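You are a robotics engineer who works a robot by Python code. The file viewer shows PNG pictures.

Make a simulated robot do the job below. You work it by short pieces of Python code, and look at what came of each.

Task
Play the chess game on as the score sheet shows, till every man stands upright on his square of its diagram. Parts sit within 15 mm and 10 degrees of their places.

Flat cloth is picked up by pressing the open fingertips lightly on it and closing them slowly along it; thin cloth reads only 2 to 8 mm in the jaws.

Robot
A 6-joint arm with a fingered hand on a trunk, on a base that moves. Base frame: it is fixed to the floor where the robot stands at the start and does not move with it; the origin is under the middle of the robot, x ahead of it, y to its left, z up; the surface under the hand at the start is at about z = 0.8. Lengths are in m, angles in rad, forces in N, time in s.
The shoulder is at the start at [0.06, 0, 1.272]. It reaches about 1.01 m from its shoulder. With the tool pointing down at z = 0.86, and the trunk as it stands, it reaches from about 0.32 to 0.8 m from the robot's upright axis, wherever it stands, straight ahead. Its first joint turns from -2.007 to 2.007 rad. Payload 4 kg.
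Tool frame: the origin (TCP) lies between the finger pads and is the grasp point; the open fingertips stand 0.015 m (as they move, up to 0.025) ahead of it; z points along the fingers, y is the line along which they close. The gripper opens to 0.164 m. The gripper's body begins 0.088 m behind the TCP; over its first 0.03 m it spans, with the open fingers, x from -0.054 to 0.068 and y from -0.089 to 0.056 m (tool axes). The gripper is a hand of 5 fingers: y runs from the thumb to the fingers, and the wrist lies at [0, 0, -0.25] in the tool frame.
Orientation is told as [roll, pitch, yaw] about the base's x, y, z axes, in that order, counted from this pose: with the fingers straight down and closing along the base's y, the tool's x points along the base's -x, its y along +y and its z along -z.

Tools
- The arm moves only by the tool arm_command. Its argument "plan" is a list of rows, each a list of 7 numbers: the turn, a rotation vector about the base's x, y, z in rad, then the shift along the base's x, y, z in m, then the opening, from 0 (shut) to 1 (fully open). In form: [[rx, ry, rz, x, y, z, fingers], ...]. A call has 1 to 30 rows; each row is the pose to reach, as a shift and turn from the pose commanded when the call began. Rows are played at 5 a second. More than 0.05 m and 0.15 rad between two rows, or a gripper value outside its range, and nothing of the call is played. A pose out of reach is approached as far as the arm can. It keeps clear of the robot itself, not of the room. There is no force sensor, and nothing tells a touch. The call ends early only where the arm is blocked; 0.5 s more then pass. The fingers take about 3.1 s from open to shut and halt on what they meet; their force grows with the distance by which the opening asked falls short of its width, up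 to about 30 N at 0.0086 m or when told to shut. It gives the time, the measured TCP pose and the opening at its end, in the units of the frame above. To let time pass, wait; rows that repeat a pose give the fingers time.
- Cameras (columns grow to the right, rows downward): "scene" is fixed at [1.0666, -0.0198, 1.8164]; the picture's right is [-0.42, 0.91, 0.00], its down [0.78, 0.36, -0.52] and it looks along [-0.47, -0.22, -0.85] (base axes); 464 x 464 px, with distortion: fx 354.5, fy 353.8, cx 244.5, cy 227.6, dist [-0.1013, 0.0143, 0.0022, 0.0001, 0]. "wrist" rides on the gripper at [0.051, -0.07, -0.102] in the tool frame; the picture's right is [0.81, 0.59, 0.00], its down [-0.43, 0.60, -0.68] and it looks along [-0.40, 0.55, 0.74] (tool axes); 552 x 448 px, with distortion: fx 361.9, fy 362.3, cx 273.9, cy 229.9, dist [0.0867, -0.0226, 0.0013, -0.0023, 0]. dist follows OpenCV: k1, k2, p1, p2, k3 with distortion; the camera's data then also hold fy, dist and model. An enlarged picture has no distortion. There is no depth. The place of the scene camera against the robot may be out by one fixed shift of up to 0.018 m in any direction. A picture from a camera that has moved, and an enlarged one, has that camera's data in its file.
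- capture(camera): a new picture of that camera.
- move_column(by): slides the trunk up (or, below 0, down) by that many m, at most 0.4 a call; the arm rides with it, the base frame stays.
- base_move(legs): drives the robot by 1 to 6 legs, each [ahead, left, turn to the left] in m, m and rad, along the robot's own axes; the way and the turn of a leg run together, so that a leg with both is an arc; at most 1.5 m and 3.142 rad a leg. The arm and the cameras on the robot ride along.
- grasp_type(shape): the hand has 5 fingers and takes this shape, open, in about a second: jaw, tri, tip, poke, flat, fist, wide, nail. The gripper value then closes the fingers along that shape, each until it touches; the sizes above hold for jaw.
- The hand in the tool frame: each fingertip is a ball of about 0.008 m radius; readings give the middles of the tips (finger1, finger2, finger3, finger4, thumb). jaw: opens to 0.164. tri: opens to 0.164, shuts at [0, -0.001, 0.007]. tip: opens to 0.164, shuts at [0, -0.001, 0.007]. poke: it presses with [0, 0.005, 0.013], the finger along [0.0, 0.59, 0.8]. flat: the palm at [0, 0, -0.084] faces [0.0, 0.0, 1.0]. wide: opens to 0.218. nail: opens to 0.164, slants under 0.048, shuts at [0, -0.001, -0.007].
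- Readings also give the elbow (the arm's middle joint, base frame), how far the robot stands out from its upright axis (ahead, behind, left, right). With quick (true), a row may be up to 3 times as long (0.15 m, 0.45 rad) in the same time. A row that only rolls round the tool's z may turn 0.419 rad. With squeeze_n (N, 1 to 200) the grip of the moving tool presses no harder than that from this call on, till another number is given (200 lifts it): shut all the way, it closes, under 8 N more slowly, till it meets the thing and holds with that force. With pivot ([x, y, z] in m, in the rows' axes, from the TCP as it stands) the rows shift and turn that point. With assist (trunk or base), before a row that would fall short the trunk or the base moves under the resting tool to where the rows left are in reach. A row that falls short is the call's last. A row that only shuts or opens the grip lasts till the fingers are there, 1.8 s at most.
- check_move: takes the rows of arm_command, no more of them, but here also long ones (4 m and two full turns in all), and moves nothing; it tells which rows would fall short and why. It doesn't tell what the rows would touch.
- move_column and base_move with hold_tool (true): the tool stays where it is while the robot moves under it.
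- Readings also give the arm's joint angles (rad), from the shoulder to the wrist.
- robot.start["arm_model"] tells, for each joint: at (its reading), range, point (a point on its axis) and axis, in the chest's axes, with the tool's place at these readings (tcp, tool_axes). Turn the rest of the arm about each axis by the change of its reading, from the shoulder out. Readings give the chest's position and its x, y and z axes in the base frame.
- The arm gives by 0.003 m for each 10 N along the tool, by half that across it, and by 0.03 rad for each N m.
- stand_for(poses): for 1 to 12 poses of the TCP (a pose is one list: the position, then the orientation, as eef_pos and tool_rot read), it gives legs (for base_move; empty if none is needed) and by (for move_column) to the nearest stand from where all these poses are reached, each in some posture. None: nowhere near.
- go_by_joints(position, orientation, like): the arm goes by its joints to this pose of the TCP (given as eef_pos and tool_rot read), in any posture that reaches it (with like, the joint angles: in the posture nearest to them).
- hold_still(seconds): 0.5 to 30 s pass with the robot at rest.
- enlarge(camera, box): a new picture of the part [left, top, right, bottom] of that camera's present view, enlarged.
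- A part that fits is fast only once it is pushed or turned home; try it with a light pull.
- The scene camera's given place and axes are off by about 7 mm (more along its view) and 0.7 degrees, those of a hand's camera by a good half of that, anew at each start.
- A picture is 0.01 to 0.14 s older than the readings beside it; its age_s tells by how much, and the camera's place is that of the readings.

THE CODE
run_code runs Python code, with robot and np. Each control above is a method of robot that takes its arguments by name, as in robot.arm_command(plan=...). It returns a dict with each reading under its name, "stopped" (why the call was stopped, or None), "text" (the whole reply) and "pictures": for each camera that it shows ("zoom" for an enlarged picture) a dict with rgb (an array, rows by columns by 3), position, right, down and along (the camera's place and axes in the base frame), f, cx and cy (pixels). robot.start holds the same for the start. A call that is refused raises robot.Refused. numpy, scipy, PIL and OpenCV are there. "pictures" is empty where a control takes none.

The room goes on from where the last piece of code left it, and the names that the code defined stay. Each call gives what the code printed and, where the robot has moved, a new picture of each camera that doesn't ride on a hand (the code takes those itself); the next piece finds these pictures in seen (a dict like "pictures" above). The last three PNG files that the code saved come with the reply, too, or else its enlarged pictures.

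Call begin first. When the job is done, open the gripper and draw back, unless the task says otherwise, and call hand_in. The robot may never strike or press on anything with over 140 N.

Request:
begin()

```text
The code runs in /workdir/runs/start0.
time_s: 0.0
eef_pos: [0.4716, -0.2164, 1.0876]
tool_rot: [0.001, 0.001, -0.002]
grip_width: 0.1638
shape: jaw
fingertips: [[0.0848, -0.0277, 0.0069], [0.0534, 0.0729, 0.0071], [-0.0528, 0.0732, 0.0079], [-0.0849, -0.0281, 0.0072], [-0.0003, -0.0905, 0.0064]]
joint angles: [0.483, 0.323, 0.0, 2.026, 0.0, 0.794, -2.054]
elbow: [0.1889, -0.0676, 1.595]
trunk travel left (down, up): [-0.8, 0.19]
robot x, y, heading: [0.0003, -0.0001, -0.003]
stands out: [0.569, 0.308, 0.308, 0.315]
chest position: [0.0024, -0.0001, 1.2723]
chest axes: [[1.0, 0.0, -0.0011], [0.0, 1.0, -0.0001], [0.0011, 0.0001, 1.0]]
at 0 s; pictures: scene
```

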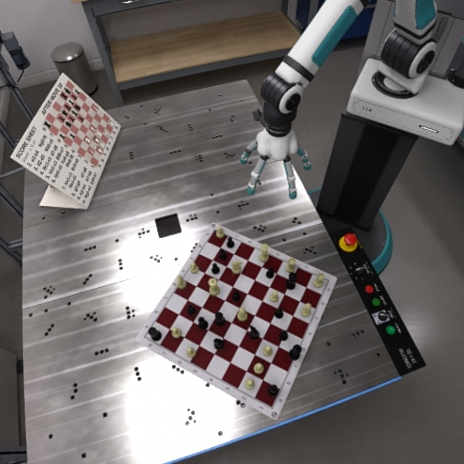

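```python
import json, os
from PIL import Image
print({k:v for k,v in robot.start.items() if k not in ('pictures','text')})
p=robot.start['pictures']['scene']
print({k:v for k,v in p.items() if k!='rgb'})
a=robot.enlarge(camera='scene',box=[0,65,150,215])
b=robot.enlarge(camera='scene',box=[130,215,345,430])
print(a['text'])
print({k:v for k,v in a['pictures']['zoom'].items() if k!='rgb'}, a['pictures']['zoom']['rgb'].shape)
```

```text
{'stopped': None, 'time_s': 0.0, 'eef_pos': [0.4716, -0.2164, 1.0876], 'tool_rot': [0.001, 0.001, -0.002], 'grip_width': 0.1638, 'shape': 'jaw', 'fingertips': [[0.0848, -0.0277, 0.0069], [0.0534, 0.0729, 0.0071], [-0.0528, 0.0732, 0.0079], [-0.0849, -0.0281, 0.0072], [-0.0003, -0.0905, 0.0064]], 'joint angles': [0.483, 0.323, 0.0, 2.026, 0.0, 0.794, -2.054], 'elbow': [0.1889, -0.0676, 1.595], 'trunk travel left (down, up)': [-0.8, 0.19], 'robot x, y, heading': [0.0003, -0.0001, -0.003], 'stands out': [0.569, 0.308, 0.308, 0.315], 'chest position': [0.0024, -0.0001, 1.2723], 'chest axes': [[1.0, 0.0, -0.0011], [0.0, 1.0, -0.0001], [0.0011, 0.0001, 1.0]], 'arm_model': {'at': [0.48363, 0.32201, 0.0, 2.02563, -0.00017, 0.79395, -2.05443], 'range': [[-1.95477, 1.95477], [-0.31416, 2.70526], [0.0, 0.0], [0.03491, 2.56563], [-2.86234, 2.86234], [-1.41372, 1.41372], [-3.00197, 3.00197]], 'point': [[0.0587, -0.0001, -0.0996], [0.0586, -0.0001, 0.0004], [0.0881, -0.0157, 0.1008], [0.1898, -0.0692, 0.3228], [0.2957, -0.1248, 0.26], [0.4695, -0.216, 0.0675], [0.4695, -0.216, -0.0025]], 'axis': [[0.0011, 0.0001, -1.0], [0.465, 0.8853, 0.0006], [0.0, 0.0, 0.0], [0.465, 0.8853, 0.0006], [0.632, -0.3315, -0.7004], [0.4649, 0.8853, 0.0005], [0.001, 0.0, -1.0]], 'slides': [False, False, False, False, False, False, False], 'tcp': [0.4697, -0.2159, -0.1825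], 'tool_axes': [[-1.0, -0.0001, -0.001], [-0.0001, 1.0, 0.0], [0.001, 0.0, -1.0]]}}
{'position': array([ 1.0666, -0.0198,  1.8164]), 'right': array([-0.4214,  0.9069,  0.    ]), 'down': array([ 0.7754,  0.3603, -0.5186]), 'along': array([-0.4703, -0.2185, -0.855 ]), 'f': 354.5, 'cx': 244.5, 'cy': 227.6, 'fy': 353.8, 'dist': array([-1.013e-01,  1.430e-02,  2.200e-03,  1.000e-04,  0.000e+00]), 'model': 'radial', 'age_s': 0.035}
2.75 times; it has an f, cx and cy of its own
{'position': array([ 1.0666, -0.0198,  1.8164]), 'right': array([-0.4214,  0.9069,  0.    ]), 'down': array([ 0.7754,  0.3603, -0.5186]), 'along': array([-0.4703, -0.2185, -0.855 ]), 'f': 973.4, 'cx': 725.5, 'cy': 492.1, 'age_s': 0.035} (464, 464, 3)
at 0 s; pictures: 002_zoom.png, 003_zoom.png
```

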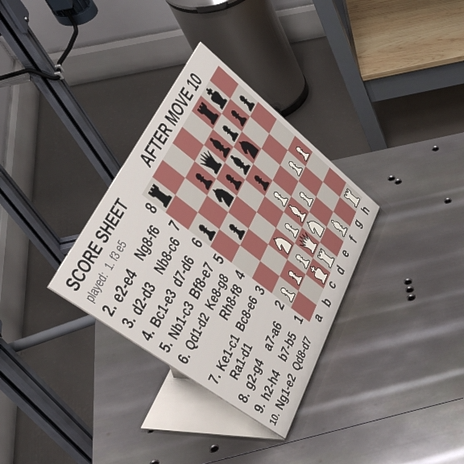

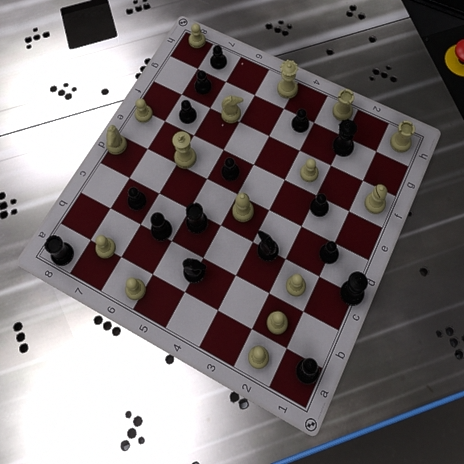

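```python
import cv2
def zoom(box,cam='scene'):
    r=robot.enlarge(camera=cam,box=box)
    return r['pictures']['zoom']
z1=zoom([5,120,95,210]); z2=zoom([35,70,125,160]);
def save(name,rgb,s=1):
    im=Image.fromarray(np.ascontiguousarray(rgb).astype(np.uint8))
    if s!=1: im=im.resize((int(im.width*s),int(im.height*s)),Image.LANCZOS)
    im.save(name)
save('a.png',np.array(Image.fromarray(z1['rgb']).rotate(-55,expand=True,resample=Image.BICUBIC)),1.7)
save('b.png',np.array(Image.fromarray(z2['rgb']).rotate(-55,expand=True,resample=Image.BICUBIC)),1.7)
```

```text
at 0 s; pictures: a.png, b.png
```

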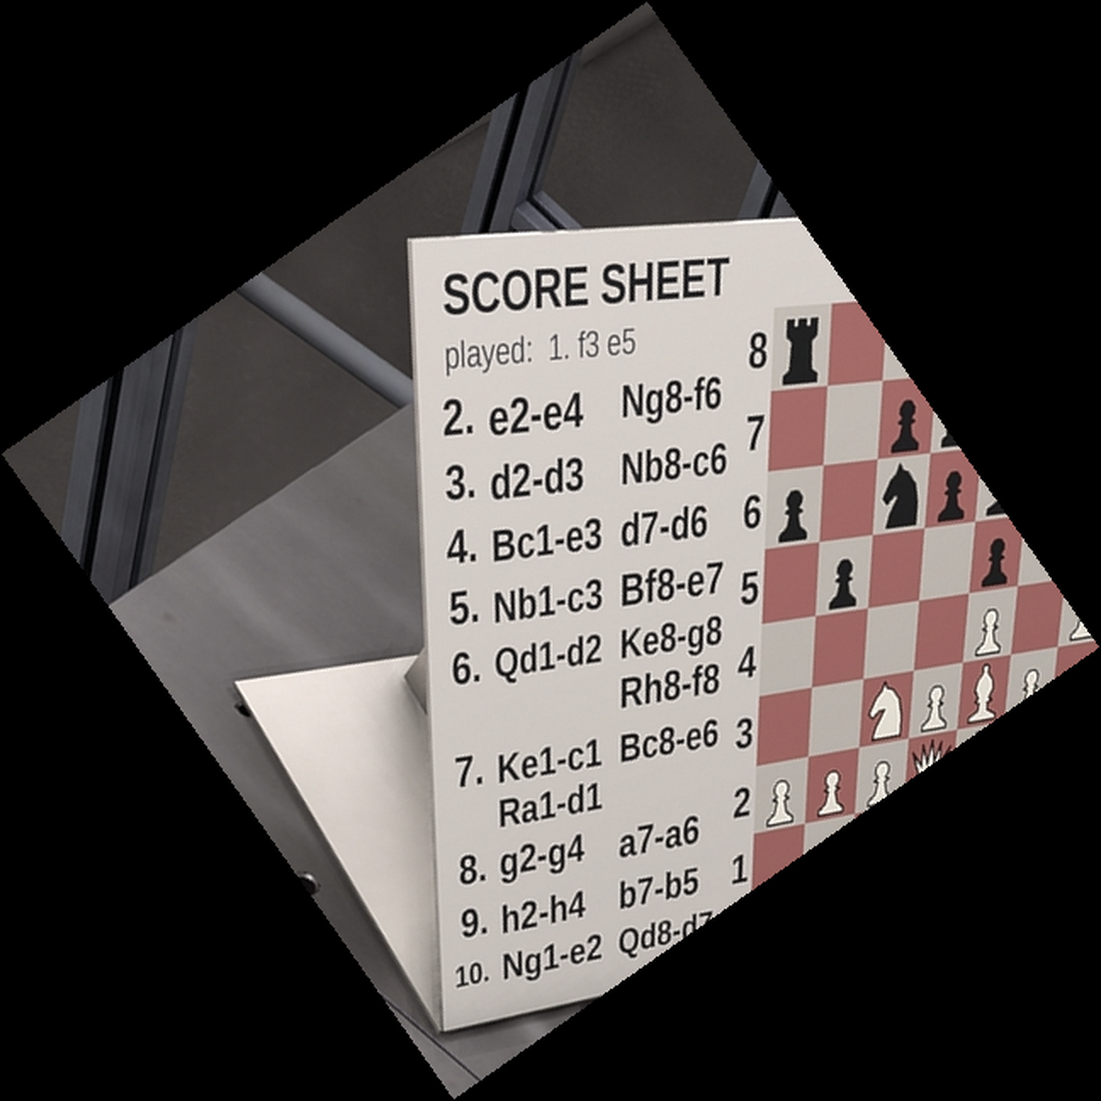

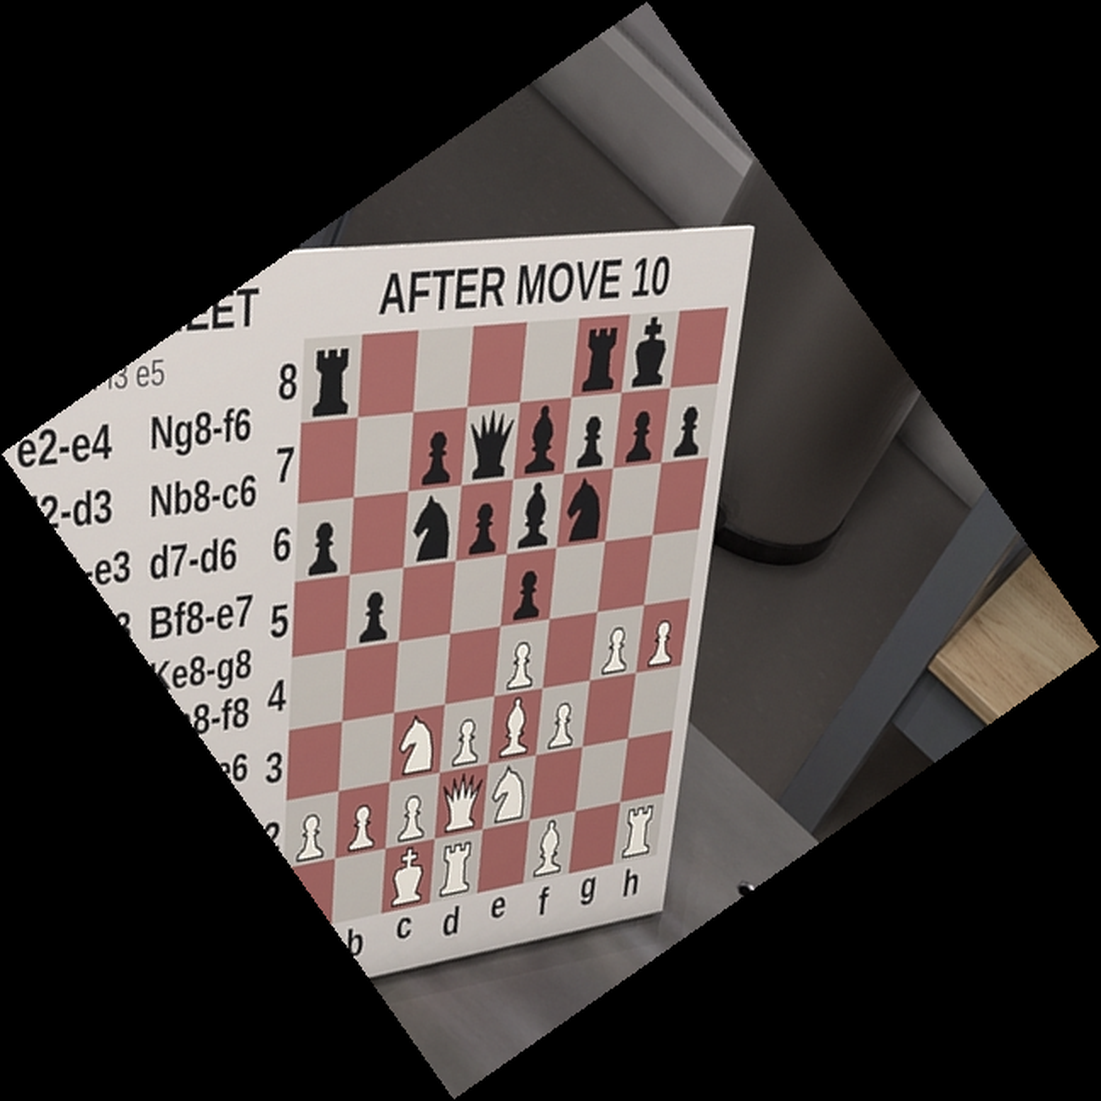

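```python
Z={}
boxes={'q1':[170,215,260,305],'q2':[250,235,340,325],'q3':[135,285,225,375],'q4':[220,325,310,415], 'q5':[195,270,285,360]}
for k,b in boxes.items(): Z[k]=zoom(b)
save('a.png',np.hstack([Z['q1']['rgb'],Z['q2']['rgb']]),1.6)
save('b.png',np.hstack([Z['q3']['rgb'],Z['q4']['rgb']]),1.6)
save('c.png',Z['q5']['rgb'],2)
```

```text
at 0 s; pictures: a.png, b.png, c.png
```

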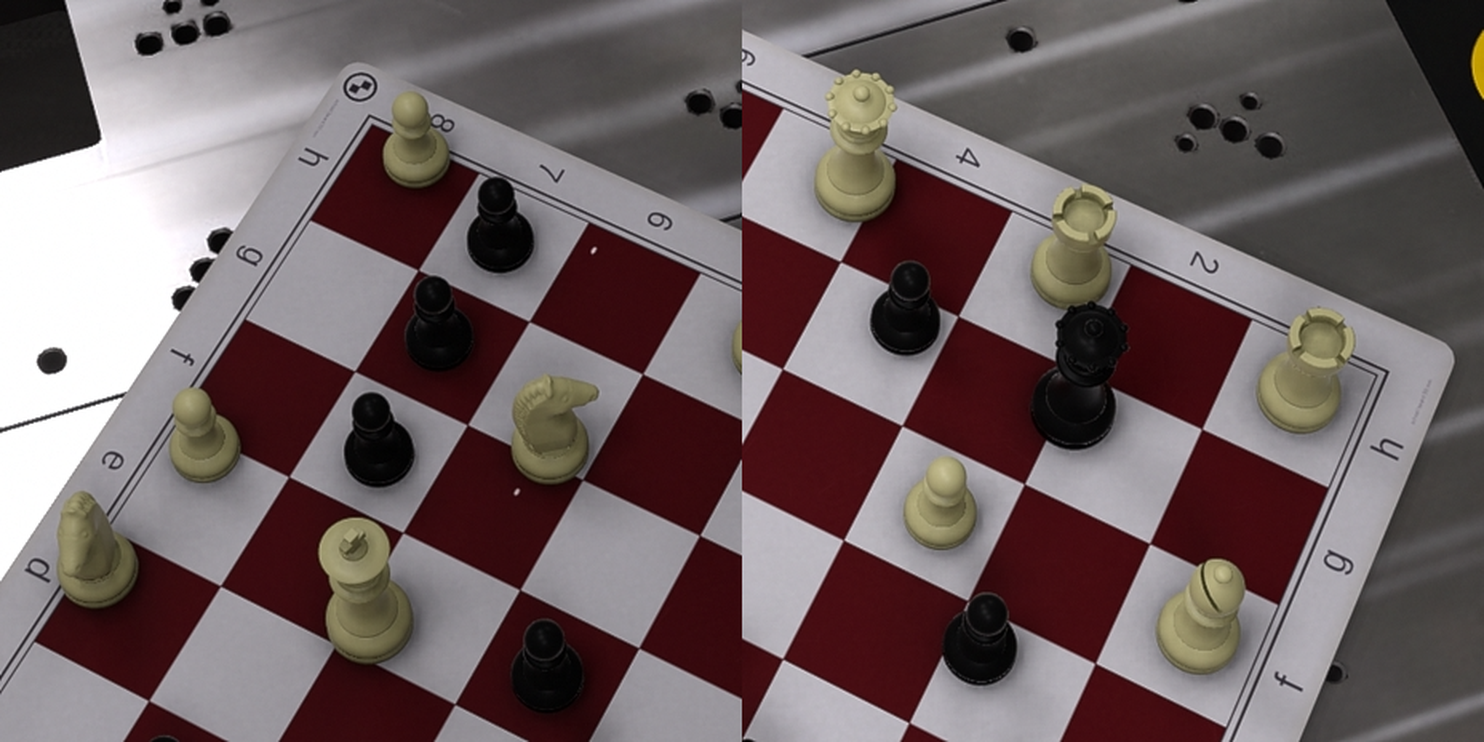

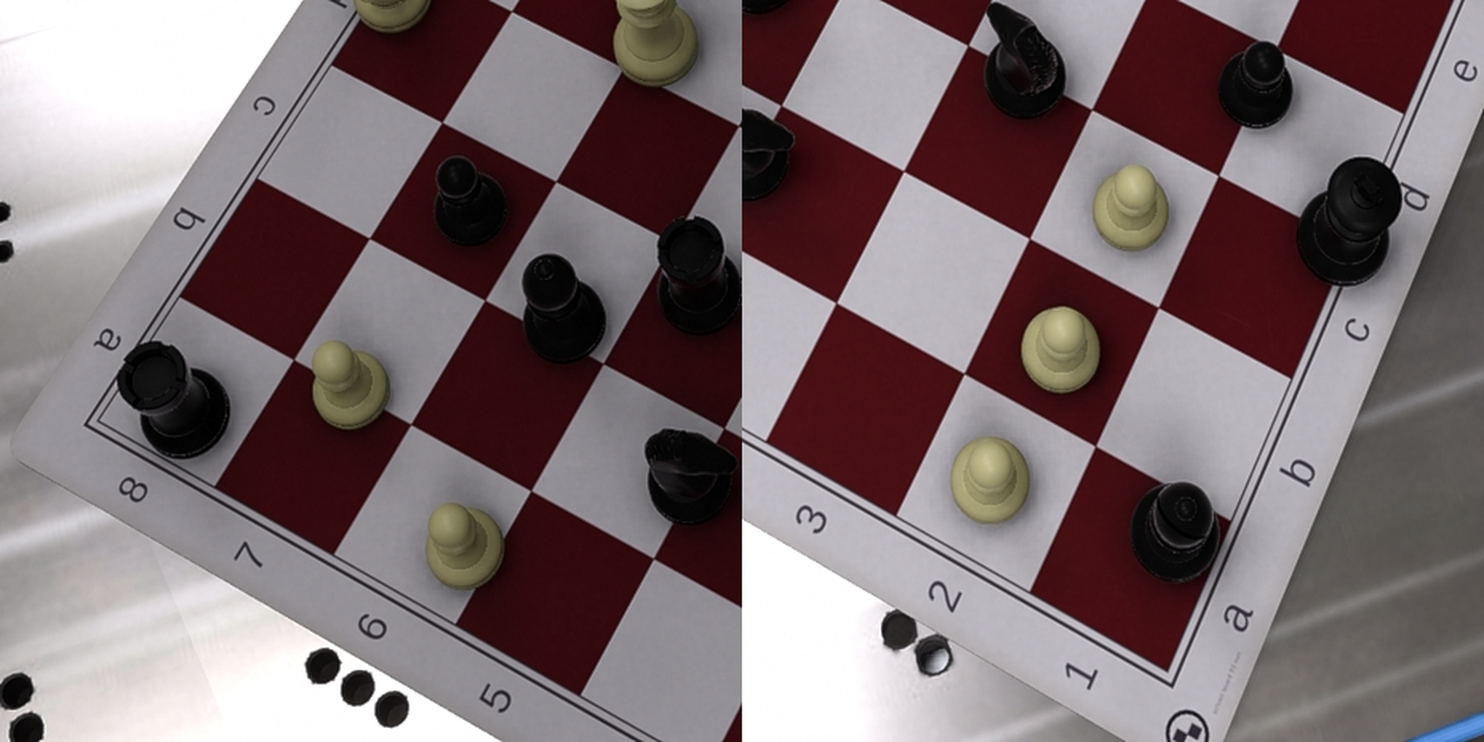

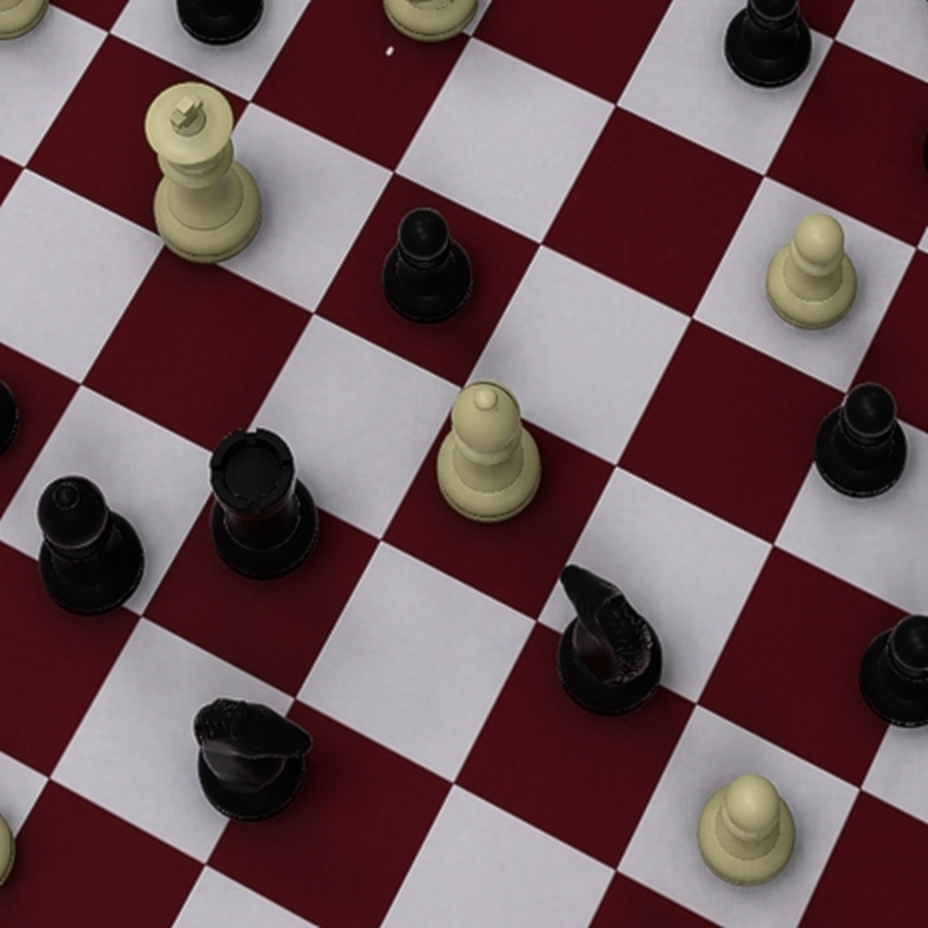

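```python
import time
from scipy.spatial.transform import Rotation as Rot
from scipy.optimize import least_squares
def Kof(p): return np.array([[p['f'],0,p['cx']],[0,p.get('fy',p['f']),p['cy']],[0,0,1.]])
def Dof(p): return np.array(p['dist'],float) if 'dist' in p and p['dist'] is not None else np.zeros(5)
def Rof(p): return np.array([p['right'],p['down'],p['along']],float)
def proj(p,X):
    X=np.atleast_2d(np.array(X,float))
    Xc=(X-p['position'])@Rof(p).T
    uv,_=cv2.projectPoints(Xc,np.zeros(3),np.zeros(3),Kof(p),Dof(p))
    return uv.reshape(-1,2)
def rays(p,uv):
    uv=np.atleast_2d(np.array(uv,float))
    n=cv2.undistortPointsIter(uv.reshape(-1,1,2),Kof(p),Dof(p),None,None,(cv2.TERM_CRITERIA_COUNT|cv2.TERM_CRITERIA_EPS,50,1e-9)).reshape(-1,2)
    d=np.c_[n,np.ones(len(n))]@Rof(p)
    return d/np.linalg.norm(d,axis=1,keepdims=True)
def back(p,uv,z):
    d=rays(p,uv); t=(z-p['position'][2])/d[:,2]
    return p['position']+d*t[:,None]
zb=zoom([130,215,345,430])
# corners a1 (outer), h1, h8, a8
c=back(zb,[[307,407],[424,138],[187,31],[43,262]],0.8)
print(c, [np.linalg.norm(c[i]-c[(i+1)%4]) for i in range(4)])
for s in ['tip','tri','nail','jaw']:
    r=robot.grasp_type(shape=s); print(s,r['fingertips'],r['grip_width'])
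print(r['text'])
w=robot.capture(camera='wrist')['pictures']['wrist']
print({k:v for k,v in w.items() if k!='rgb'})
save('a.png',w['rgb'],1.5)
```

```text
[[ 0.97384379  0.01812861  0.8       ]
 [ 0.57240309  0.03947865  0.8       ]
 [ 0.55613793 -0.36446442  0.8       ]
 [ 0.96293246 -0.37360605  0.8       ]] [np.float64(0.40200803684212977), np.float64(0.4042703997169918), np.float64(0.40689723574811226), np.float64(0.39188659183206415)]
tip [[0.1112, -0.0362, -0.0093], [0.0534, 0.0729, 0.0071], [-0.0528, 0.0732, 0.0079], [-0.1118, -0.0363, -0.0093], [-0.0003, -0.0905, 0.0064]] 0.1638
tri [[0.113, -0.0366, -0.0108], [0.0534, 0.0729, 0.0071], [-0.0528, 0.0732, 0.0079], [-0.1128, -0.0371, -0.0104], [-0.0003, -0.0905, 0.0064]] 0.164
nail [[0.113, -0.0366, -0.0108], [0.0534, 0.0729, 0.0071], [-0.0528, 0.0732, 0.0079], [-0.1128, -0.0371, -0.0104], [-0.0003, -0.0905, 0.0064]] 0.164
jaw [[0.0866, -0.0281, 0.0066], [0.0534, 0.0729, 0.0071], [-0.0528, 0.0732, 0.0079], [-0.0873, -0.028, 0.0068], [-0.0003, -0.0905, 0.0064]] 0.164
time_s: 3.6
eef_pos: [0.4719, -0.2167, 1.0878]
tool_rot: [0.001, 0.001, -0.002]
grip_width: 0.164
shape: jaw
fingertips: [[0.0866, -0.0281, 0.0066], [0.0534, 0.0729, 0.0071], [-0.0528, 0.0732, 0.0079], [-0.0873, -0.028, 0.0068], [-0.0003, -0.0905, 0.0064]]
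joint angles: [0.483, 0.323, 0.0, 2.023, -0.002, 0.796, -2.054]
elbow: [0.1889, -0.0676, 1.595]
trunk travel left (down, up): [-0.8, 0.19]
robot x, y, heading: [0.0003, -0.0001, -0.003]
stands out: [0.571, 0.308, 0.308, 0.315]
chest position: [0.0024, -0.0001, 1.2723]
chest axes: [[1.0, 0.0, -0.0011], [0.0, 1.0, -0.0001], [0.0011, 0.0001, 1.0]]
{'position': array([ 0.4217, -0.2859,  1.1901]), 'right': array([-0.8084,  0.5886,  0.0018]), 'down': array([0.4345, 0.5946, 0.6765]), 'along': array([ 0.3971,  0.5477, -0.7364]), 'f': 361.9, 'cx': 273.9, 'cy': 229.9, 'fy': 362.3, 'dist': array([ 0.0867, -0.0226,  0.0013, -0.0023,  0.    ]), 'model': 'radial', 'age_s': 0.046}
at 4 s; pictures: scene, a.png
```

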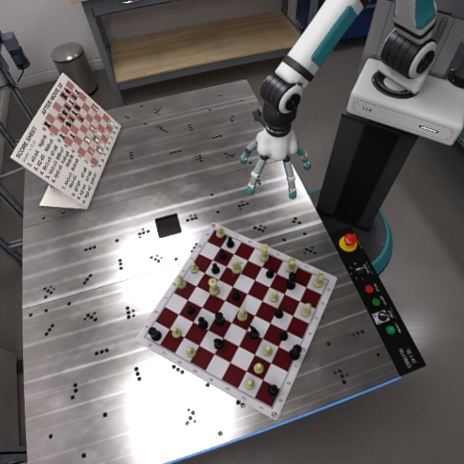

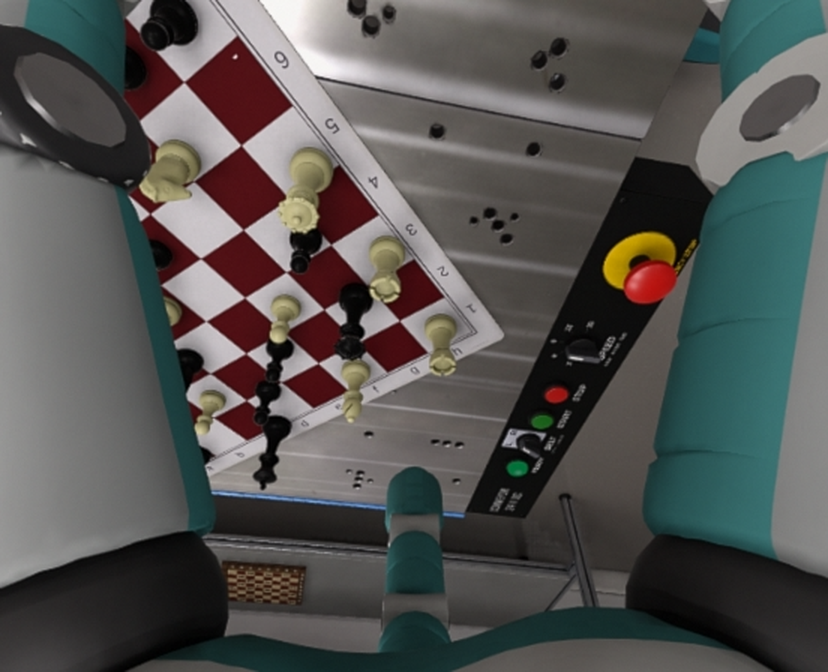

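```python
sc=seen['scene']
print(back(sc,[[246,80],[313,200],[347,212],[427,365],[400,377],[315,207],[170,463],[22,200],[25,440],[167,225]],0.8).round(3))
print(back(sc,[[66,72],[10,157],[87,209],[123,126],[39,205]],0.8).round(3))
zz=zoom([225,110,325,210]); z3=zoom([290,150,440,300])
save('a.png',np.hstack([zz['rgb'],z3['rgb']]),1.6)
print(robot.stand_for(poses=[[0.95,0.0,0.86,0,0,0],[0.95,-0.35,0.86,0,0,0],[0.58,0,0.86,0,0,0],[0.58,-0.35,0.86,0,0,0]]))
```

```text
[[-0.22  -0.61   0.8  ]
 [ 0.302 -0.108  0.8  ]
 [ 0.299  0.017  0.8  ]
 [ 0.701  0.375  0.8  ]
 [ 0.763  0.311  0.8  ]
 [ 0.327 -0.092  0.8  ]
 [ 1.203 -0.16   0.8  ]
 [ 0.744 -1.074  0.8  ]
 [ 1.334 -0.526  0.8  ]
 [ 0.609 -0.522  0.8  ]]
[[ 0.063 -1.451  0.8  ]
 [ 0.602 -1.284  0.8  ]
 [ 0.672 -0.818  0.8  ]
 [ 0.27  -0.949  0.8  ]
 [ 0.733 -0.996  0.8  ]]
{'stopped': None, 'text': 'legs: [[0.375, 0.075, 0.0], [0.0, 0.0, -0.262]]\nby: 0.1', 'legs': [[0.375, 0.075, 0.0], [0.0, 0.0, -0.262]], 'by': 0.1, 'pictures': {}}
at 4 s; pictures: scene, a.png
```

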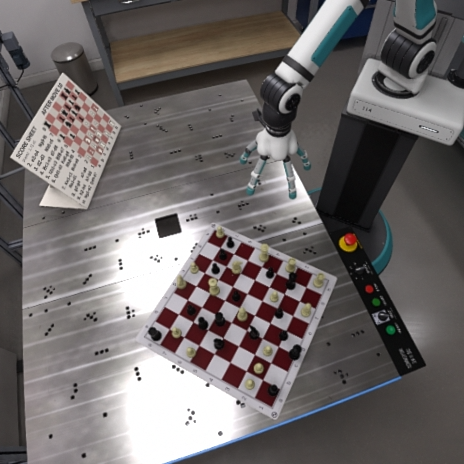

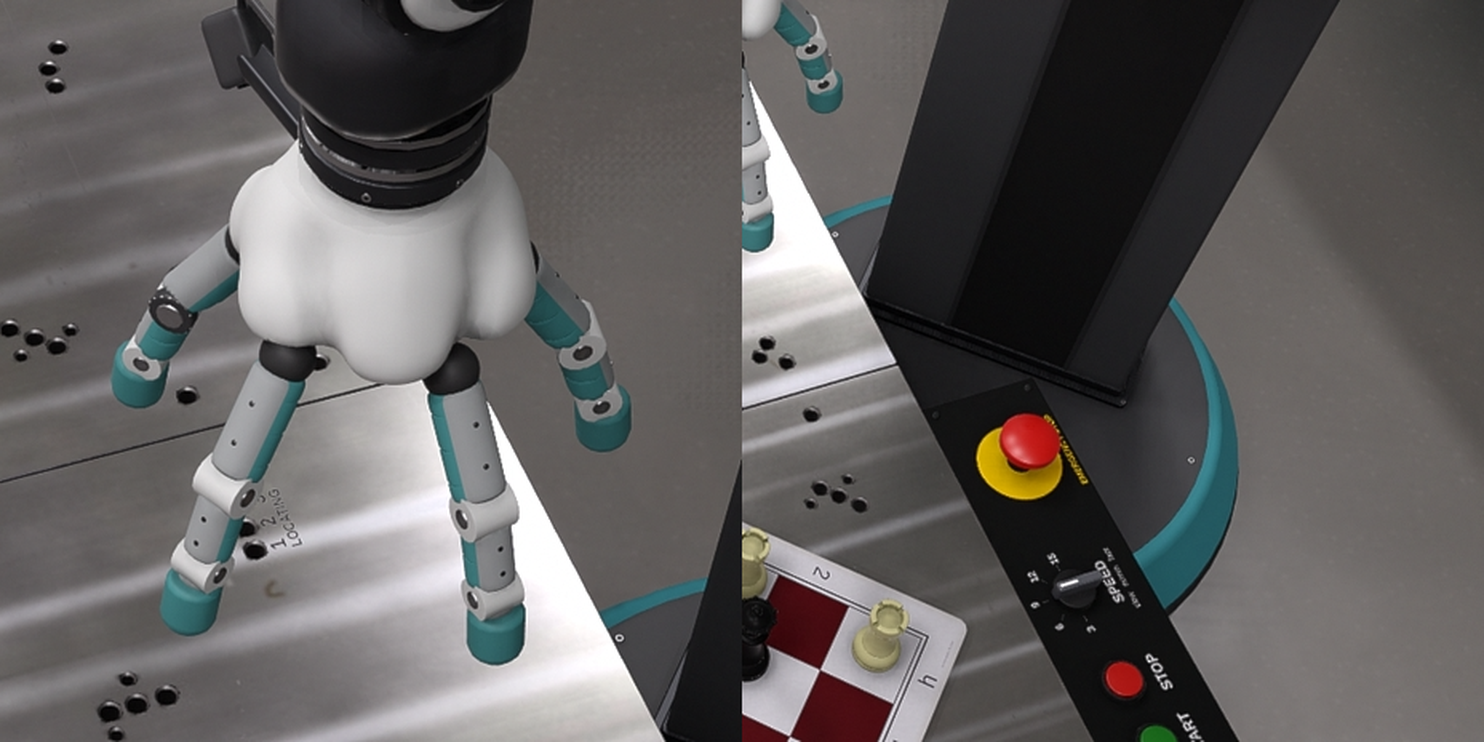

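```python
R0=np.diag([-1.,1,-1])
def Rtool(rpy): return Rot.from_euler('xyz',rpy).as_matrix()@R0
def rpy_of(R): return Rot.from_matrix(R@R0.T).as_euler('xyz')
S={'g':1.0}
def note(r):
    S['r']=r
    if r.get('stopped'): print('STOPPED',r['stopped'])
    return r
def grip(g,n=1,**kw):
    S['g']=g
    return note(robot.arm_command(plan=[[0,0,0,0,0,0,g]]*n,**kw))
ims=[];wims=[]
for s in ['jaw','tri','tip']:
    robot.grasp_type(shape=s)
    for g in [0.5,0.25,0.1]:
        r=grip(g,2)
        print(s,g,r['grip_width'],r['fingertips'],r['time_s'])
        if g==0.25:
            ims.append(zoom([230,120,320,210])['rgb']); wims.append(robot.capture(camera='wrist')['pictures']['wrist']['rgb'])
print(r['text'])
save('a.png',np.hstack(ims),1.2); save('b.png',np.hstack(wims))
```

```text
jaw 0.5 0.0825 [[0.0472, -0.0155, 0.0069], [0.028, 0.0396, 0.0071], [-0.0285, 0.0399, 0.0071], [-0.0472, -0.0148, 0.0069], [0.0001, -0.0492, 0.006]] 7.7
jaw 0.25 0.0402 [[0.0259, -0.0079, 0.0061], [0.0161, 0.023, 0.0061], [-0.0159, 0.0234, 0.0058], [-0.0257, -0.0083, 0.0064], [-0.0005, -0.0289, 0.0075]] 9.4
jaw 0.1 0.0166 [[0.0149, -0.0044, 0.0056], [0.0087, 0.0129, 0.006], [-0.0093, 0.0132, 0.0057], [-0.0145, -0.005, 0.0061], [0.0, -0.0159, 0.0074]] 10.9
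tri 0.5 0.0825 [[0.1104, -0.0363, -0.0074], [0.0287, 0.0394, 0.0057], [-0.0276, 0.0383, 0.0063], [-0.11, -0.0363, -0.0076], [0.0005, -0.0485, 0.0063]] 14.6
tri 0.25 0.0418 [[0.1091, -0.0347, -0.0069], [0.0175, 0.0231, 0.0057], [-0.0176, 0.0226, 0.0059], [-0.1075, -0.0346, -0.006], [0.0002, -0.0284, 0.0071]] 16.6
tri 0.1 0.0175 [[0.1115, -0.0358, -0.0086], [0.0087, 0.0115, 0.0059], [-0.0091, 0.0129, 0.0057], [-0.1133, -0.036, -0.0109], [0.0, -0.0146, 0.0062]] 18.4
tip 0.5 0.0812 [[0.11, -0.0357, -0.0082], [0.0291, 0.0402, 0.0067], [-0.0289, 0.0402, 0.0073], [-0.1125, -0.037, -0.0113], [0.0004, -0.0496, 0.0076]] 21.9
tip 0.25 0.0406 [[0.1091, -0.0343, -0.0068], [0.0152, 0.0227, 0.0075], [-0.0159, 0.0232, 0.0069], [-0.1118, -0.0373, -0.0107], [-0.0003, -0.0287, 0.0062]] 23.9
tip 0.1 0.0165 [[0.1134, -0.0367, -0.0112], [0.0105, 0.0135, 0.0062], [-0.01, 0.0132, 0.0066], [-0.1129, -0.0364, -0.0111], [-0.0005, -0.0161, 0.0068]] 25.8
time_s: 25.8
eef_pos: [0.4724, -0.2156, 1.0879]
tool_rot: [0.001, 0.001, -0.002]
grip_width: 0.0165
shape: tip
fingertips: [[0.1134, -0.0367, -0.0112], [0.0105, 0.0135, 0.0062], [-0.01, 0.0132, 0.0066], [-0.1129, -0.0364, -0.0111], [-0.0005, -0.0161, 0.0068]]
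joint angles: [0.485, 0.321, 0.0, 2.026, -0.002, 0.796, -2.054]
elbow: [0.1897, -0.0681, 1.5939]
joints allow a turn about the tool's z of: [5.061, -0.873]
trunk travel left (down, up): [-0.8, 0.19]
robot x, y, heading: [0.0003, -0.0001, -0.003]
stands out: [0.598, 0.308, 0.308, 0.312]
chest position: [0.0024, -0.0001, 1.2723]
chest axes: [[1.0, 0.0, -0.0011], [0.0, 1.0, -0.0001], [0.0011, 0.0001, 1.0]]
at 26 s; pictures: scene, a.png, b.png
```

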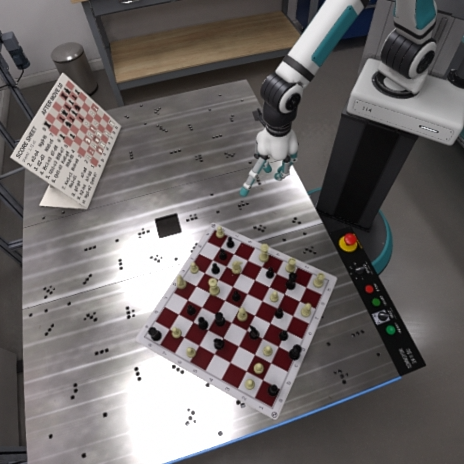

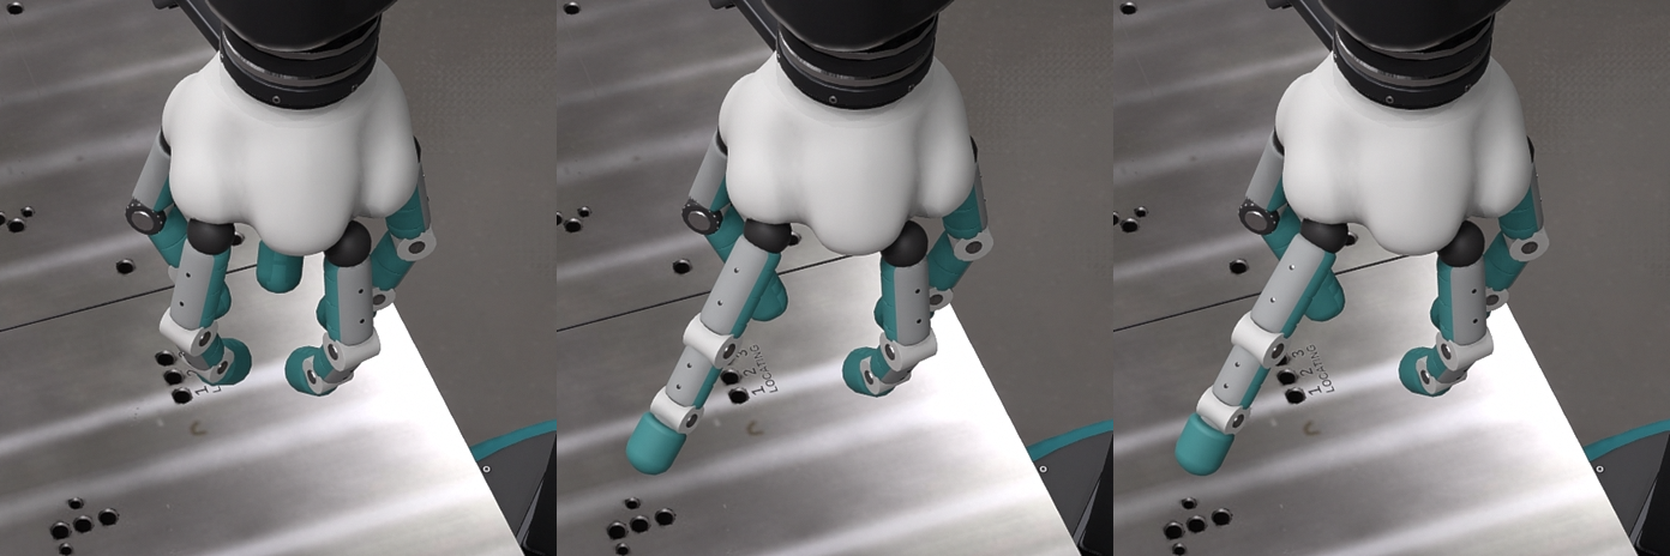

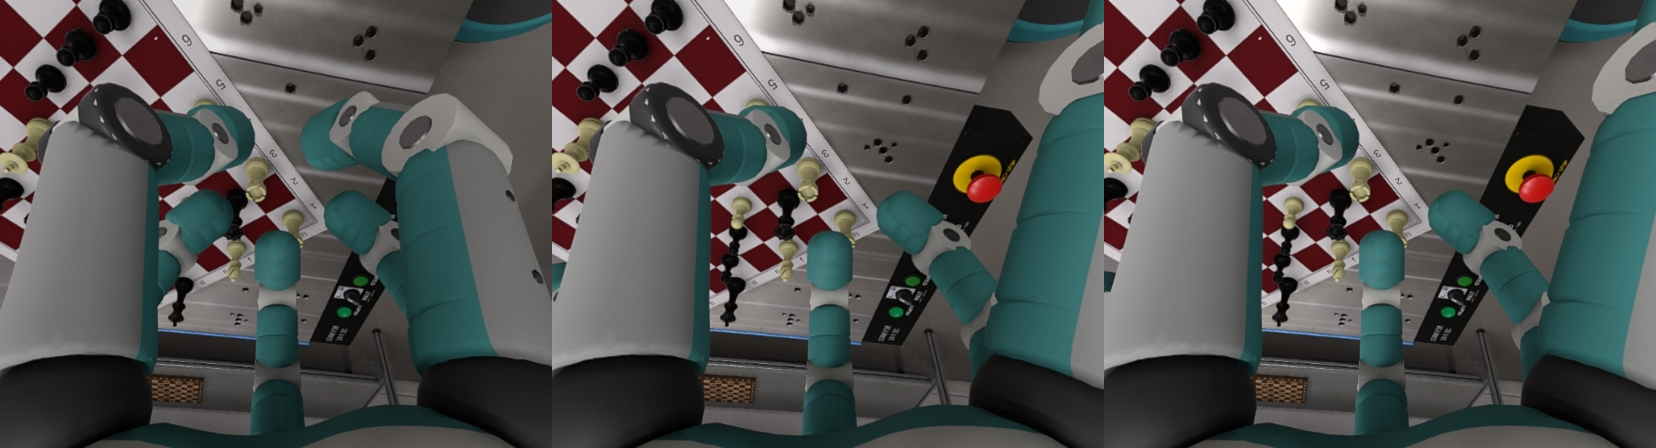

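```python
robot.grasp_type(shape='jaw'); S['g']=1.0
def state():
    r=robot.capture(camera='wrist'); return r
def pose(r=None):
    r=r or S['r']; return np.array(r['eef_pos'],float),Rtool(r['tool_rot'])
r=robot.hold_still(seconds=0.5); note(r)
S['cmd']=pose()
def rows_to(p,R,g=None,step=0.03,astep=0.12):
    p0,Rc=S['cmd']; dp=np.array(p,float)-p0; rv=Rot.from_matrix(R@Rc.T).as_rotvec()
    n=int(max(1,np.ceil(np.linalg.norm(dp)/step),np.ceil(np.linalg.norm(rv)/astep)))
    g=S['g'] if g is None else g
    return [list(rv*k/n)+list(dp*k/n)+[g] for k in range(1,n+1)]
def goto(p=None,R=None,g=None,step=0.03,astep=0.12,**kw):
    p=S['cmd'][0] if p is None else np.array(p,float); R=S['cmd'][1] if R is None else R
    while True:
        rows=rows_to(p,R,g,step,astep)[:30]
        rows=[[float(v) for v in x] for x in rows]
        r=note(robot.arm_command(plan=rows,**kw))
        if g is not None: S['g']=g
        l=np.array(rows[-1]); p0,Rc=S['cmd']
        S['cmd']=(p0+l[3:6],Rot.from_rotvec(l[:3]).as_matrix()@Rc)
        pm,Rm=pose()
        e=np.linalg.norm(pm-S['cmd'][0]); ea=np.linalg.norm(Rot.from_matrix(Rm@S['cmd'][1].T).as_rotvec())
        if r['stopped'] or e>0.006 or ea>0.04:
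            print('OFF',e,ea,r['text']); S['cmd']=(pm,Rm); raise RuntimeError('move fell short')
        if np.linalg.norm(S['cmd'][0]-p)<1e-6 and np.linalg.norm(Rot.from_matrix(R@S['cmd'][1].T).as_rotvec())<1e-6: return r
def Ryaw(y): return Rtool([0,0,y])
def wcap():
    r=robot.capture(camera='wrist'); w=r['pictures']['wrist']; 
    return w
r=robot.capture(camera='wrist'); print(r.keys()); print(r['text'])
W=[]
def shot():
    w=wcap(); w['pose']=pose(); w['base']=S['r']['robot x, y, heading']; W.append(w); return w
shot()
goto([0.55,-0.25,1.08],Ryaw(-0.6)); shot()
goto([0.60,-0.12,1.08],Ryaw(-1.2)); shot()
goto([0.68,0.0,1.08],Ryaw(-2.0)); shot()
print(S['r']['text'])
save('a.png',np.vstack([np.hstack([W[0]['rgb'],W[1]['rgb']]),np.hstack([W[2]['rgb'],W[3]['rgb']])]),1.3)
```

```text
dict_keys(['stopped', 'text', 'taken', 'pictures'])
taken
time_s: 32.1
eef_pos: [0.6786, 0.0015, 1.081]
tool_rot: [0.003, -0.002, -1.995]
grip_width: 0.1636
shape: jaw
fingertips: [[0.0859, -0.0281, 0.0069], [0.0524, 0.0727, 0.0069], [-0.0529, 0.0723, 0.0071], [-0.0863, -0.0279, 0.0067], [0.0002, -0.0898, 0.0068]]
joint angles: [-0.002, 0.689, 0.0, 1.457, -0.003, 0.993, 0.429]
elbow: [0.3154, -0.0003, 1.5194]
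joints allow a turn about the tool's z of: [2.443, -3.316]
trunk travel left (down, up): [-0.8, 0.19]
robot x, y, heading: [0.0003, -0.0001, -0.003]
stands out: [0.776, 0.308, 0.308, 0.308]
chest position: [0.0028, 0.0012, 1.2711]
chest axes: [[1.0, 0.0, -0.0018], [0.0, 1.0, -0.0007], [0.0018, 0.0007, 1.0]]
at 32 s; pictures: scene, a.png
```

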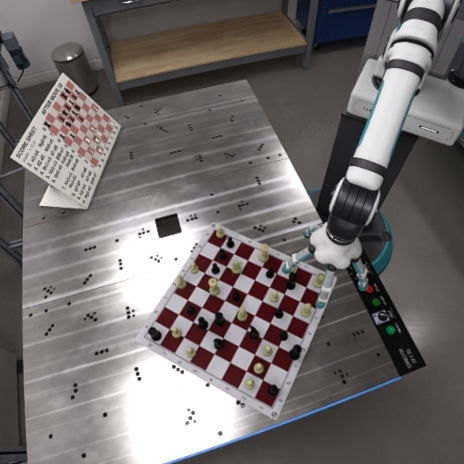

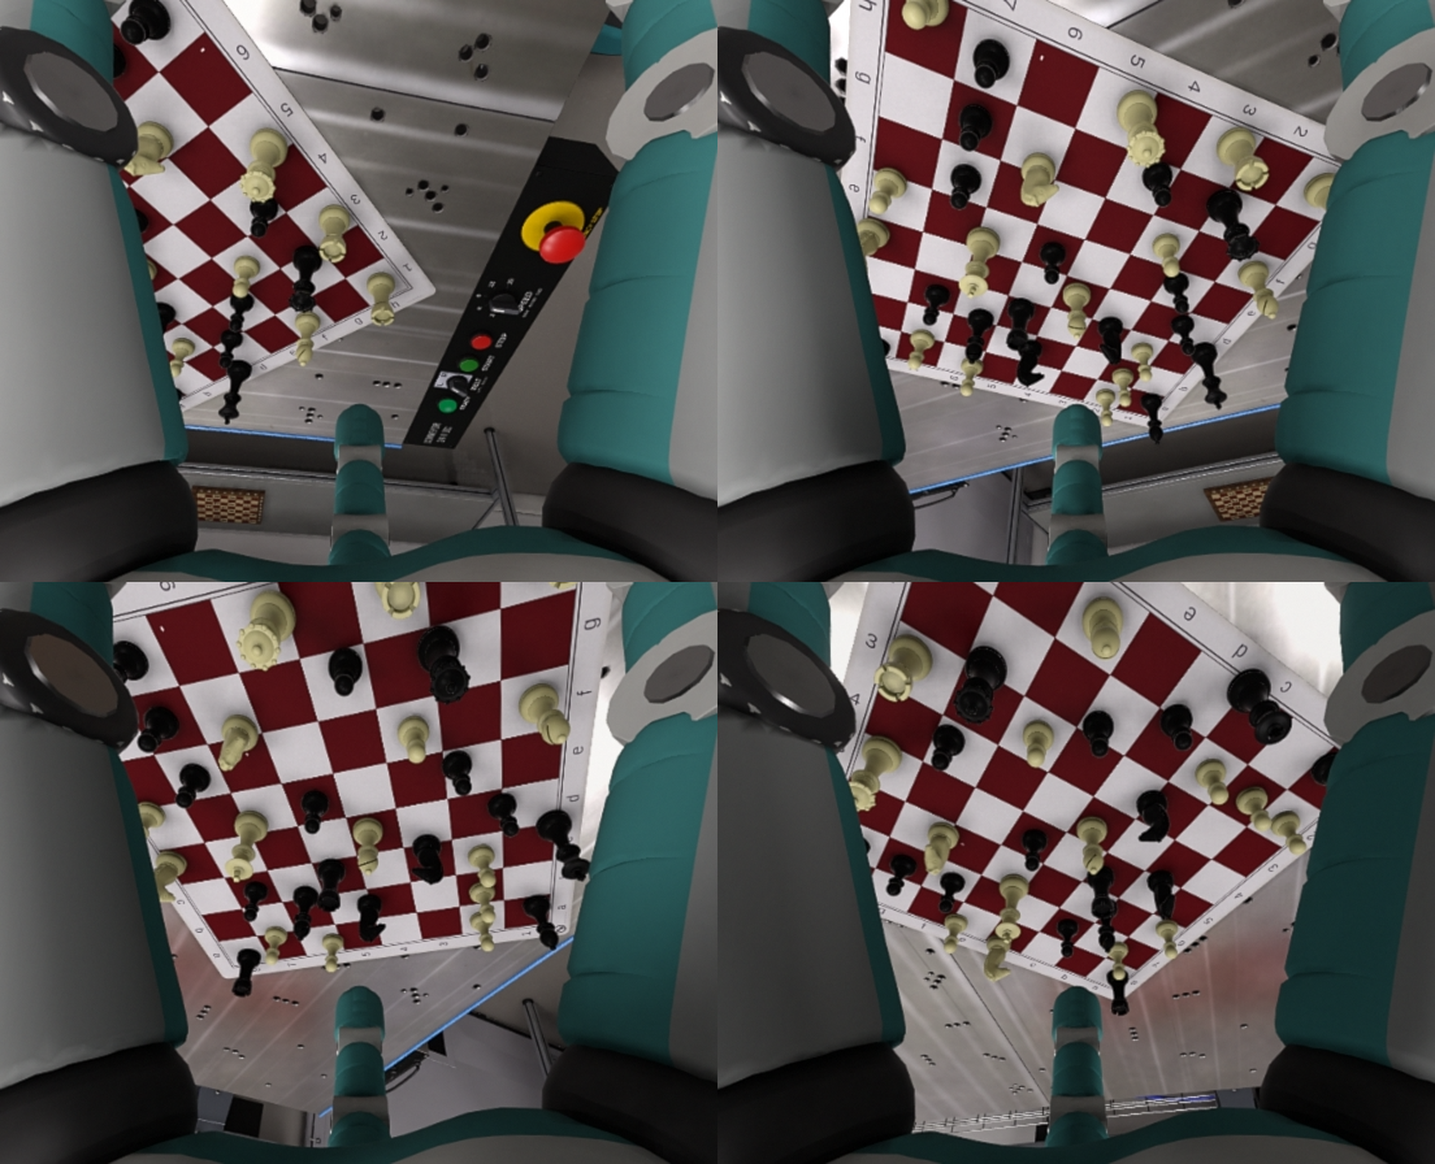

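```python
SQ=0.05
B={'x':0.974,'y':0.018,'z':0.8,'yaw':np.pi-0.03+0.0,'s':0.05}
B['yaw']=np.arctan2(0.039-0.018+(-0.364+0.374),0.572-0.974+0.556-0.963)
def b2w(uv,h=0,B_=None):
    b=B_ or B; uv=np.atleast_2d(np.array(uv,float))*b['s']; c,s=np.cos(b['yaw']),np.sin(b['yaw'])
    return np.c_[b['x']+c*uv[:,0]-s*uv[:,1], b['y']+s*uv[:,0]+c*uv[:,1], b['z']+h+0*uv[:,0]]
def w2b(X,B_=None):
    b=B_ or B; X=np.atleast_2d(X); c,s=np.cos(b['yaw']),np.sin(b['yaw']); dx=X[:,0]-b['x']; dy=X[:,1]-b['y']
    return np.c_[c*dx+s*dy,-s*dx+c*dy]/b['s']
def corr(p,e):
    # e: rotvec(3) and shift(3), both in camera axes
    q=dict(p); R=Rof(p); R2=Rot.from_rotvec(e[:3]).as_matrix()@R
    q['right'],q['down'],q['along']=R2; q['position']=p['position']+R.T@e[3:6]; return q
PPS=40; MG=1
def rectify(p,pps=PPS,h=0,B_=None,mg=MG):
    n=int((8+2*mg)*pps); g=(np.arange(n))/pps-mg
    U,V=np.meshgrid(g,g); X=b2w(np.c_[U.ravel(),V.ravel()],h,B_)
    Xc=(X-p['position'])@Rof(p).T; ok=(Xc[:,2]>0.02)&(np.hypot(Xc[:,0],Xc[:,1])<1.15*Xc[:,2])
    x=Xc[:,0]/Xc[:,2]; y=Xc[:,1]/Xc[:,2]; k1,k2,p1,p2,k3=Dof(p); r2=x*x+y*y; f=1+k1*r2+k2*r2*r2
    xd=x*f+2*p1*x*y+p2*(r2+2*x*x); yd=y*f+p1*(r2+2*y*y)+2*p2*x*y
    mx=np.where(ok,xd*p['f']+p['cx'],-10); my=np.where(ok,yd*p.get('fy',p['f'])+p['cy'],-10)
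    return cv2.remap(np.ascontiguousarray(p['rgb']),mx.reshape(n,n).astype('f'),my.reshape(n,n).astype('f'),cv2.INTER_LINEAR)
def corners(p,B_=None,search=14,thr=0.93):
    im=rectify(p,B_=B_); g=im[:,:,1].astype('f'); t=9
    T=np.sign(np.arange(-t,t+1))[:,None]*np.sign(np.arange(-t,t+1))[None,:]; T=cv2.GaussianBlur(T.astype('f'),(0,0),1.0)
    M=cv2.matchTemplate(g,T,cv2.TM_CCOEFF_NORMED); out=[]
    for i in range(1,8):
        for j in range(1,8):
            sg=-1 if (i+j)%2==0 else 1
            cx=(i+MG)*PPS-t; cy=(j+MG)*PPS-t
            m=sg*M[cy-search:cy+search+1,cx-search:cx+search+1]; k=np.unravel_index(m.argmax(),m.shape)
            if m[k]<thr or min(k)==0 or max(k)==2*search: continue
            px=cx-search+k[1]+t; py=cy-search+k[0]+t
            if g[py-t:py+t+1,px-t:px+t+1].std()<15: continue
            a,b,c=m[k[0],k[1]-1],m[k],m[k[0],k[1]+1]; dx=0.5*(a-c)/(a-2*b+c)
            a,c=m[k[0]-1,k[1]],m[k[0]+1,k[1]]; dy=0.5*(a-c)/(a-2*b+c)
            uv=np.array([px+dx,py+dy])/PPS-MG
            out.append([i,j,*proj(p,b2w(uv,0,B_))[0]])
    return np.array(out).reshape(-1,4)
Cs=[corners(w,thr=0.85) for w in W]; cz=corners(zb,thr=0.85)
print([len(c) for c in Cs],len(cz))
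save('a.png',np.hstack([rectify(zb)]+[rectify(w) for w in W[1:]])[::-1])
```

```text
[13, 32, 32, 33] 38
at 32 s; pictures: a.png
```

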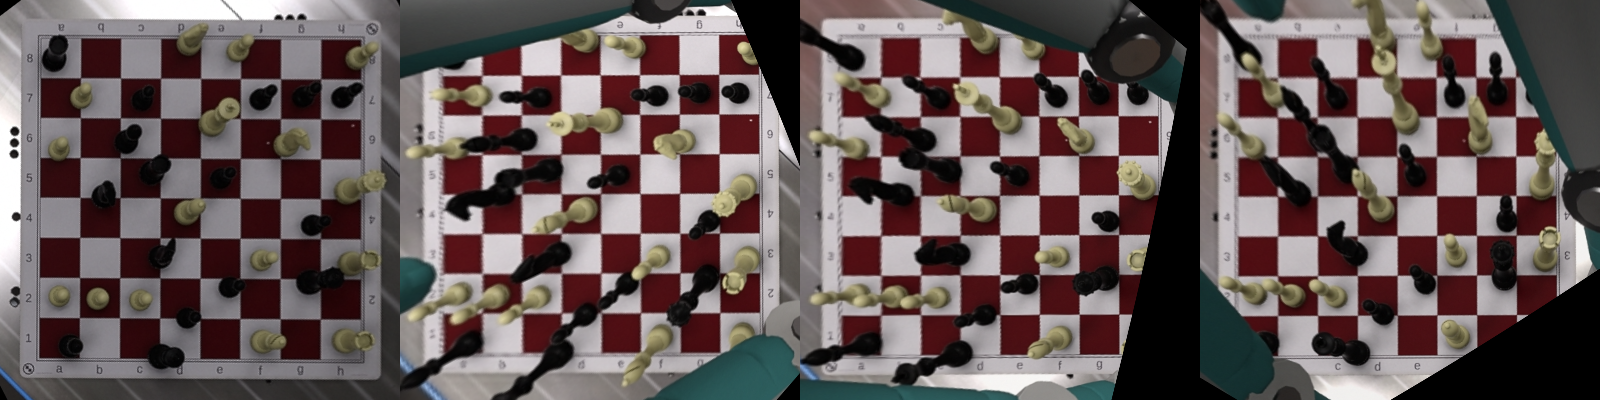

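```python
goto([0.72,-0.05,1.0],Ryaw(-2.8)); shot()
goto([0.70,-0.10,1.0],Ryaw(-1.5)); shot()
goto([0.68,-0.22,1.0],Ryaw(-0.5)); shot()
goto([0.68,-0.30,1.02],Ryaw(0.4)); shot()
goto([0.55,-0.25,1.15],Ryaw(-0.9)); shot()
EW=np.zeros(6); ES=np.zeros(6)
def calib(Wl,Zl,fix_s=True):
    global EW,ES
    Cw=[corners(corr(w,EW),thr=0.9) for w in Wl]; Cz=[corners(corr(z,ES),thr=0.9) for z in Zl]
    def unpack(x): return dict(x=x[0],y=x[1],z=x[2],yaw=x[3],s=0.05 if fix_s else x[16]),x[4:10],x[10:16]
    def res(x,split=False):
        b,ew,es=unpack(x); o=[]
        for w,c in zip(Wl,Cw):
            if len(c): o.append((proj(corr(w,ew),b2w(c[:,:2],0,b))-c[:,2:]).ravel())
        for w,c in zip(Zl,Cz):
            if len(c): o.append((proj(corr(w,es),b2w(c[:,:2],0,b))-c[:,2:]).ravel())
        if split: return o
        return np.concatenate(o+[ew/np.array([.007]*3+[.004]*3),es/np.array([.012]*3+[.012]*3)])
    x0=np.r_[B['x'],B['y'],B['z'],B['yaw'],EW,ES,B['s']]
    s=least_squares(res,x0,loss='soft_l1',x_scale=0.01)
    b,EW,ES=unpack(s.x); B.update(b)
    print({k:round(v,4) for k,v in B.items()},EW.round(4),ES.round(4)); print([ (len(o)//2,round(float(np.sqrt(np.mean(o**2))),2)) for o in res(s.x,True)])
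calib(W,[zb]); calib(W,[zb],False); calib(W,[zb])
```

```text
{'x': np.float64(0.976), 'y': np.float64(0.0122), 'z': np.float64(0.7992), 'yaw': np.float64(3.11), 's': 0.05} [ 0.0014  0.0017  0.0043 -0.0009  0.0014 -0.0017] [-0.0008  0.0108  0.0072  0.0024  0.0019  0.0014]
[(13, 0.71), (31, 0.2), (31, 0.4), (30, 0.26), (22, 0.25), (23, 0.56), (23, 0.64), (22, 0.41), (34, 0.46), (36, 0.11)]
{'x': np.float64(0.9747), 'y': np.float64(0.0114), 'z': np.float64(0.8015), 'yaw': np.float64(3.1103), 's': np.float64(0.0498)} [ 0.0017  0.0015  0.0046 -0.0009  0.0025 -0.0015] [-0.0009  0.0107  0.0076  0.0023  0.0018  0.0046]
[(13, 0.32), (32, 0.27), (31, 0.37), (30, 0.3), (22, 0.3), (23, 0.65), (23, 0.51), (22, 0.32), (34, 0.43), (36, 0.1)]
{'x': np.float64(0.976), 'y': np.float64(0.0122), 'z': np.float64(0.7992), 'yaw': np.float64(3.11), 's': 0.05} [ 0.0015  0.0017  0.0043 -0.0009  0.0014 -0.0017] [-0.0009  0.0106  0.0073  0.0023  0.0019  0.0014]
[(13, 0.7), (32, 0.2), (31, 0.39), (30, 0.26), (22, 0.24), (23, 0.56), (23, 0.63), (22, 0.41), (34, 0.46), (36, 0.1)]
at 44 s; pictures: scene
```

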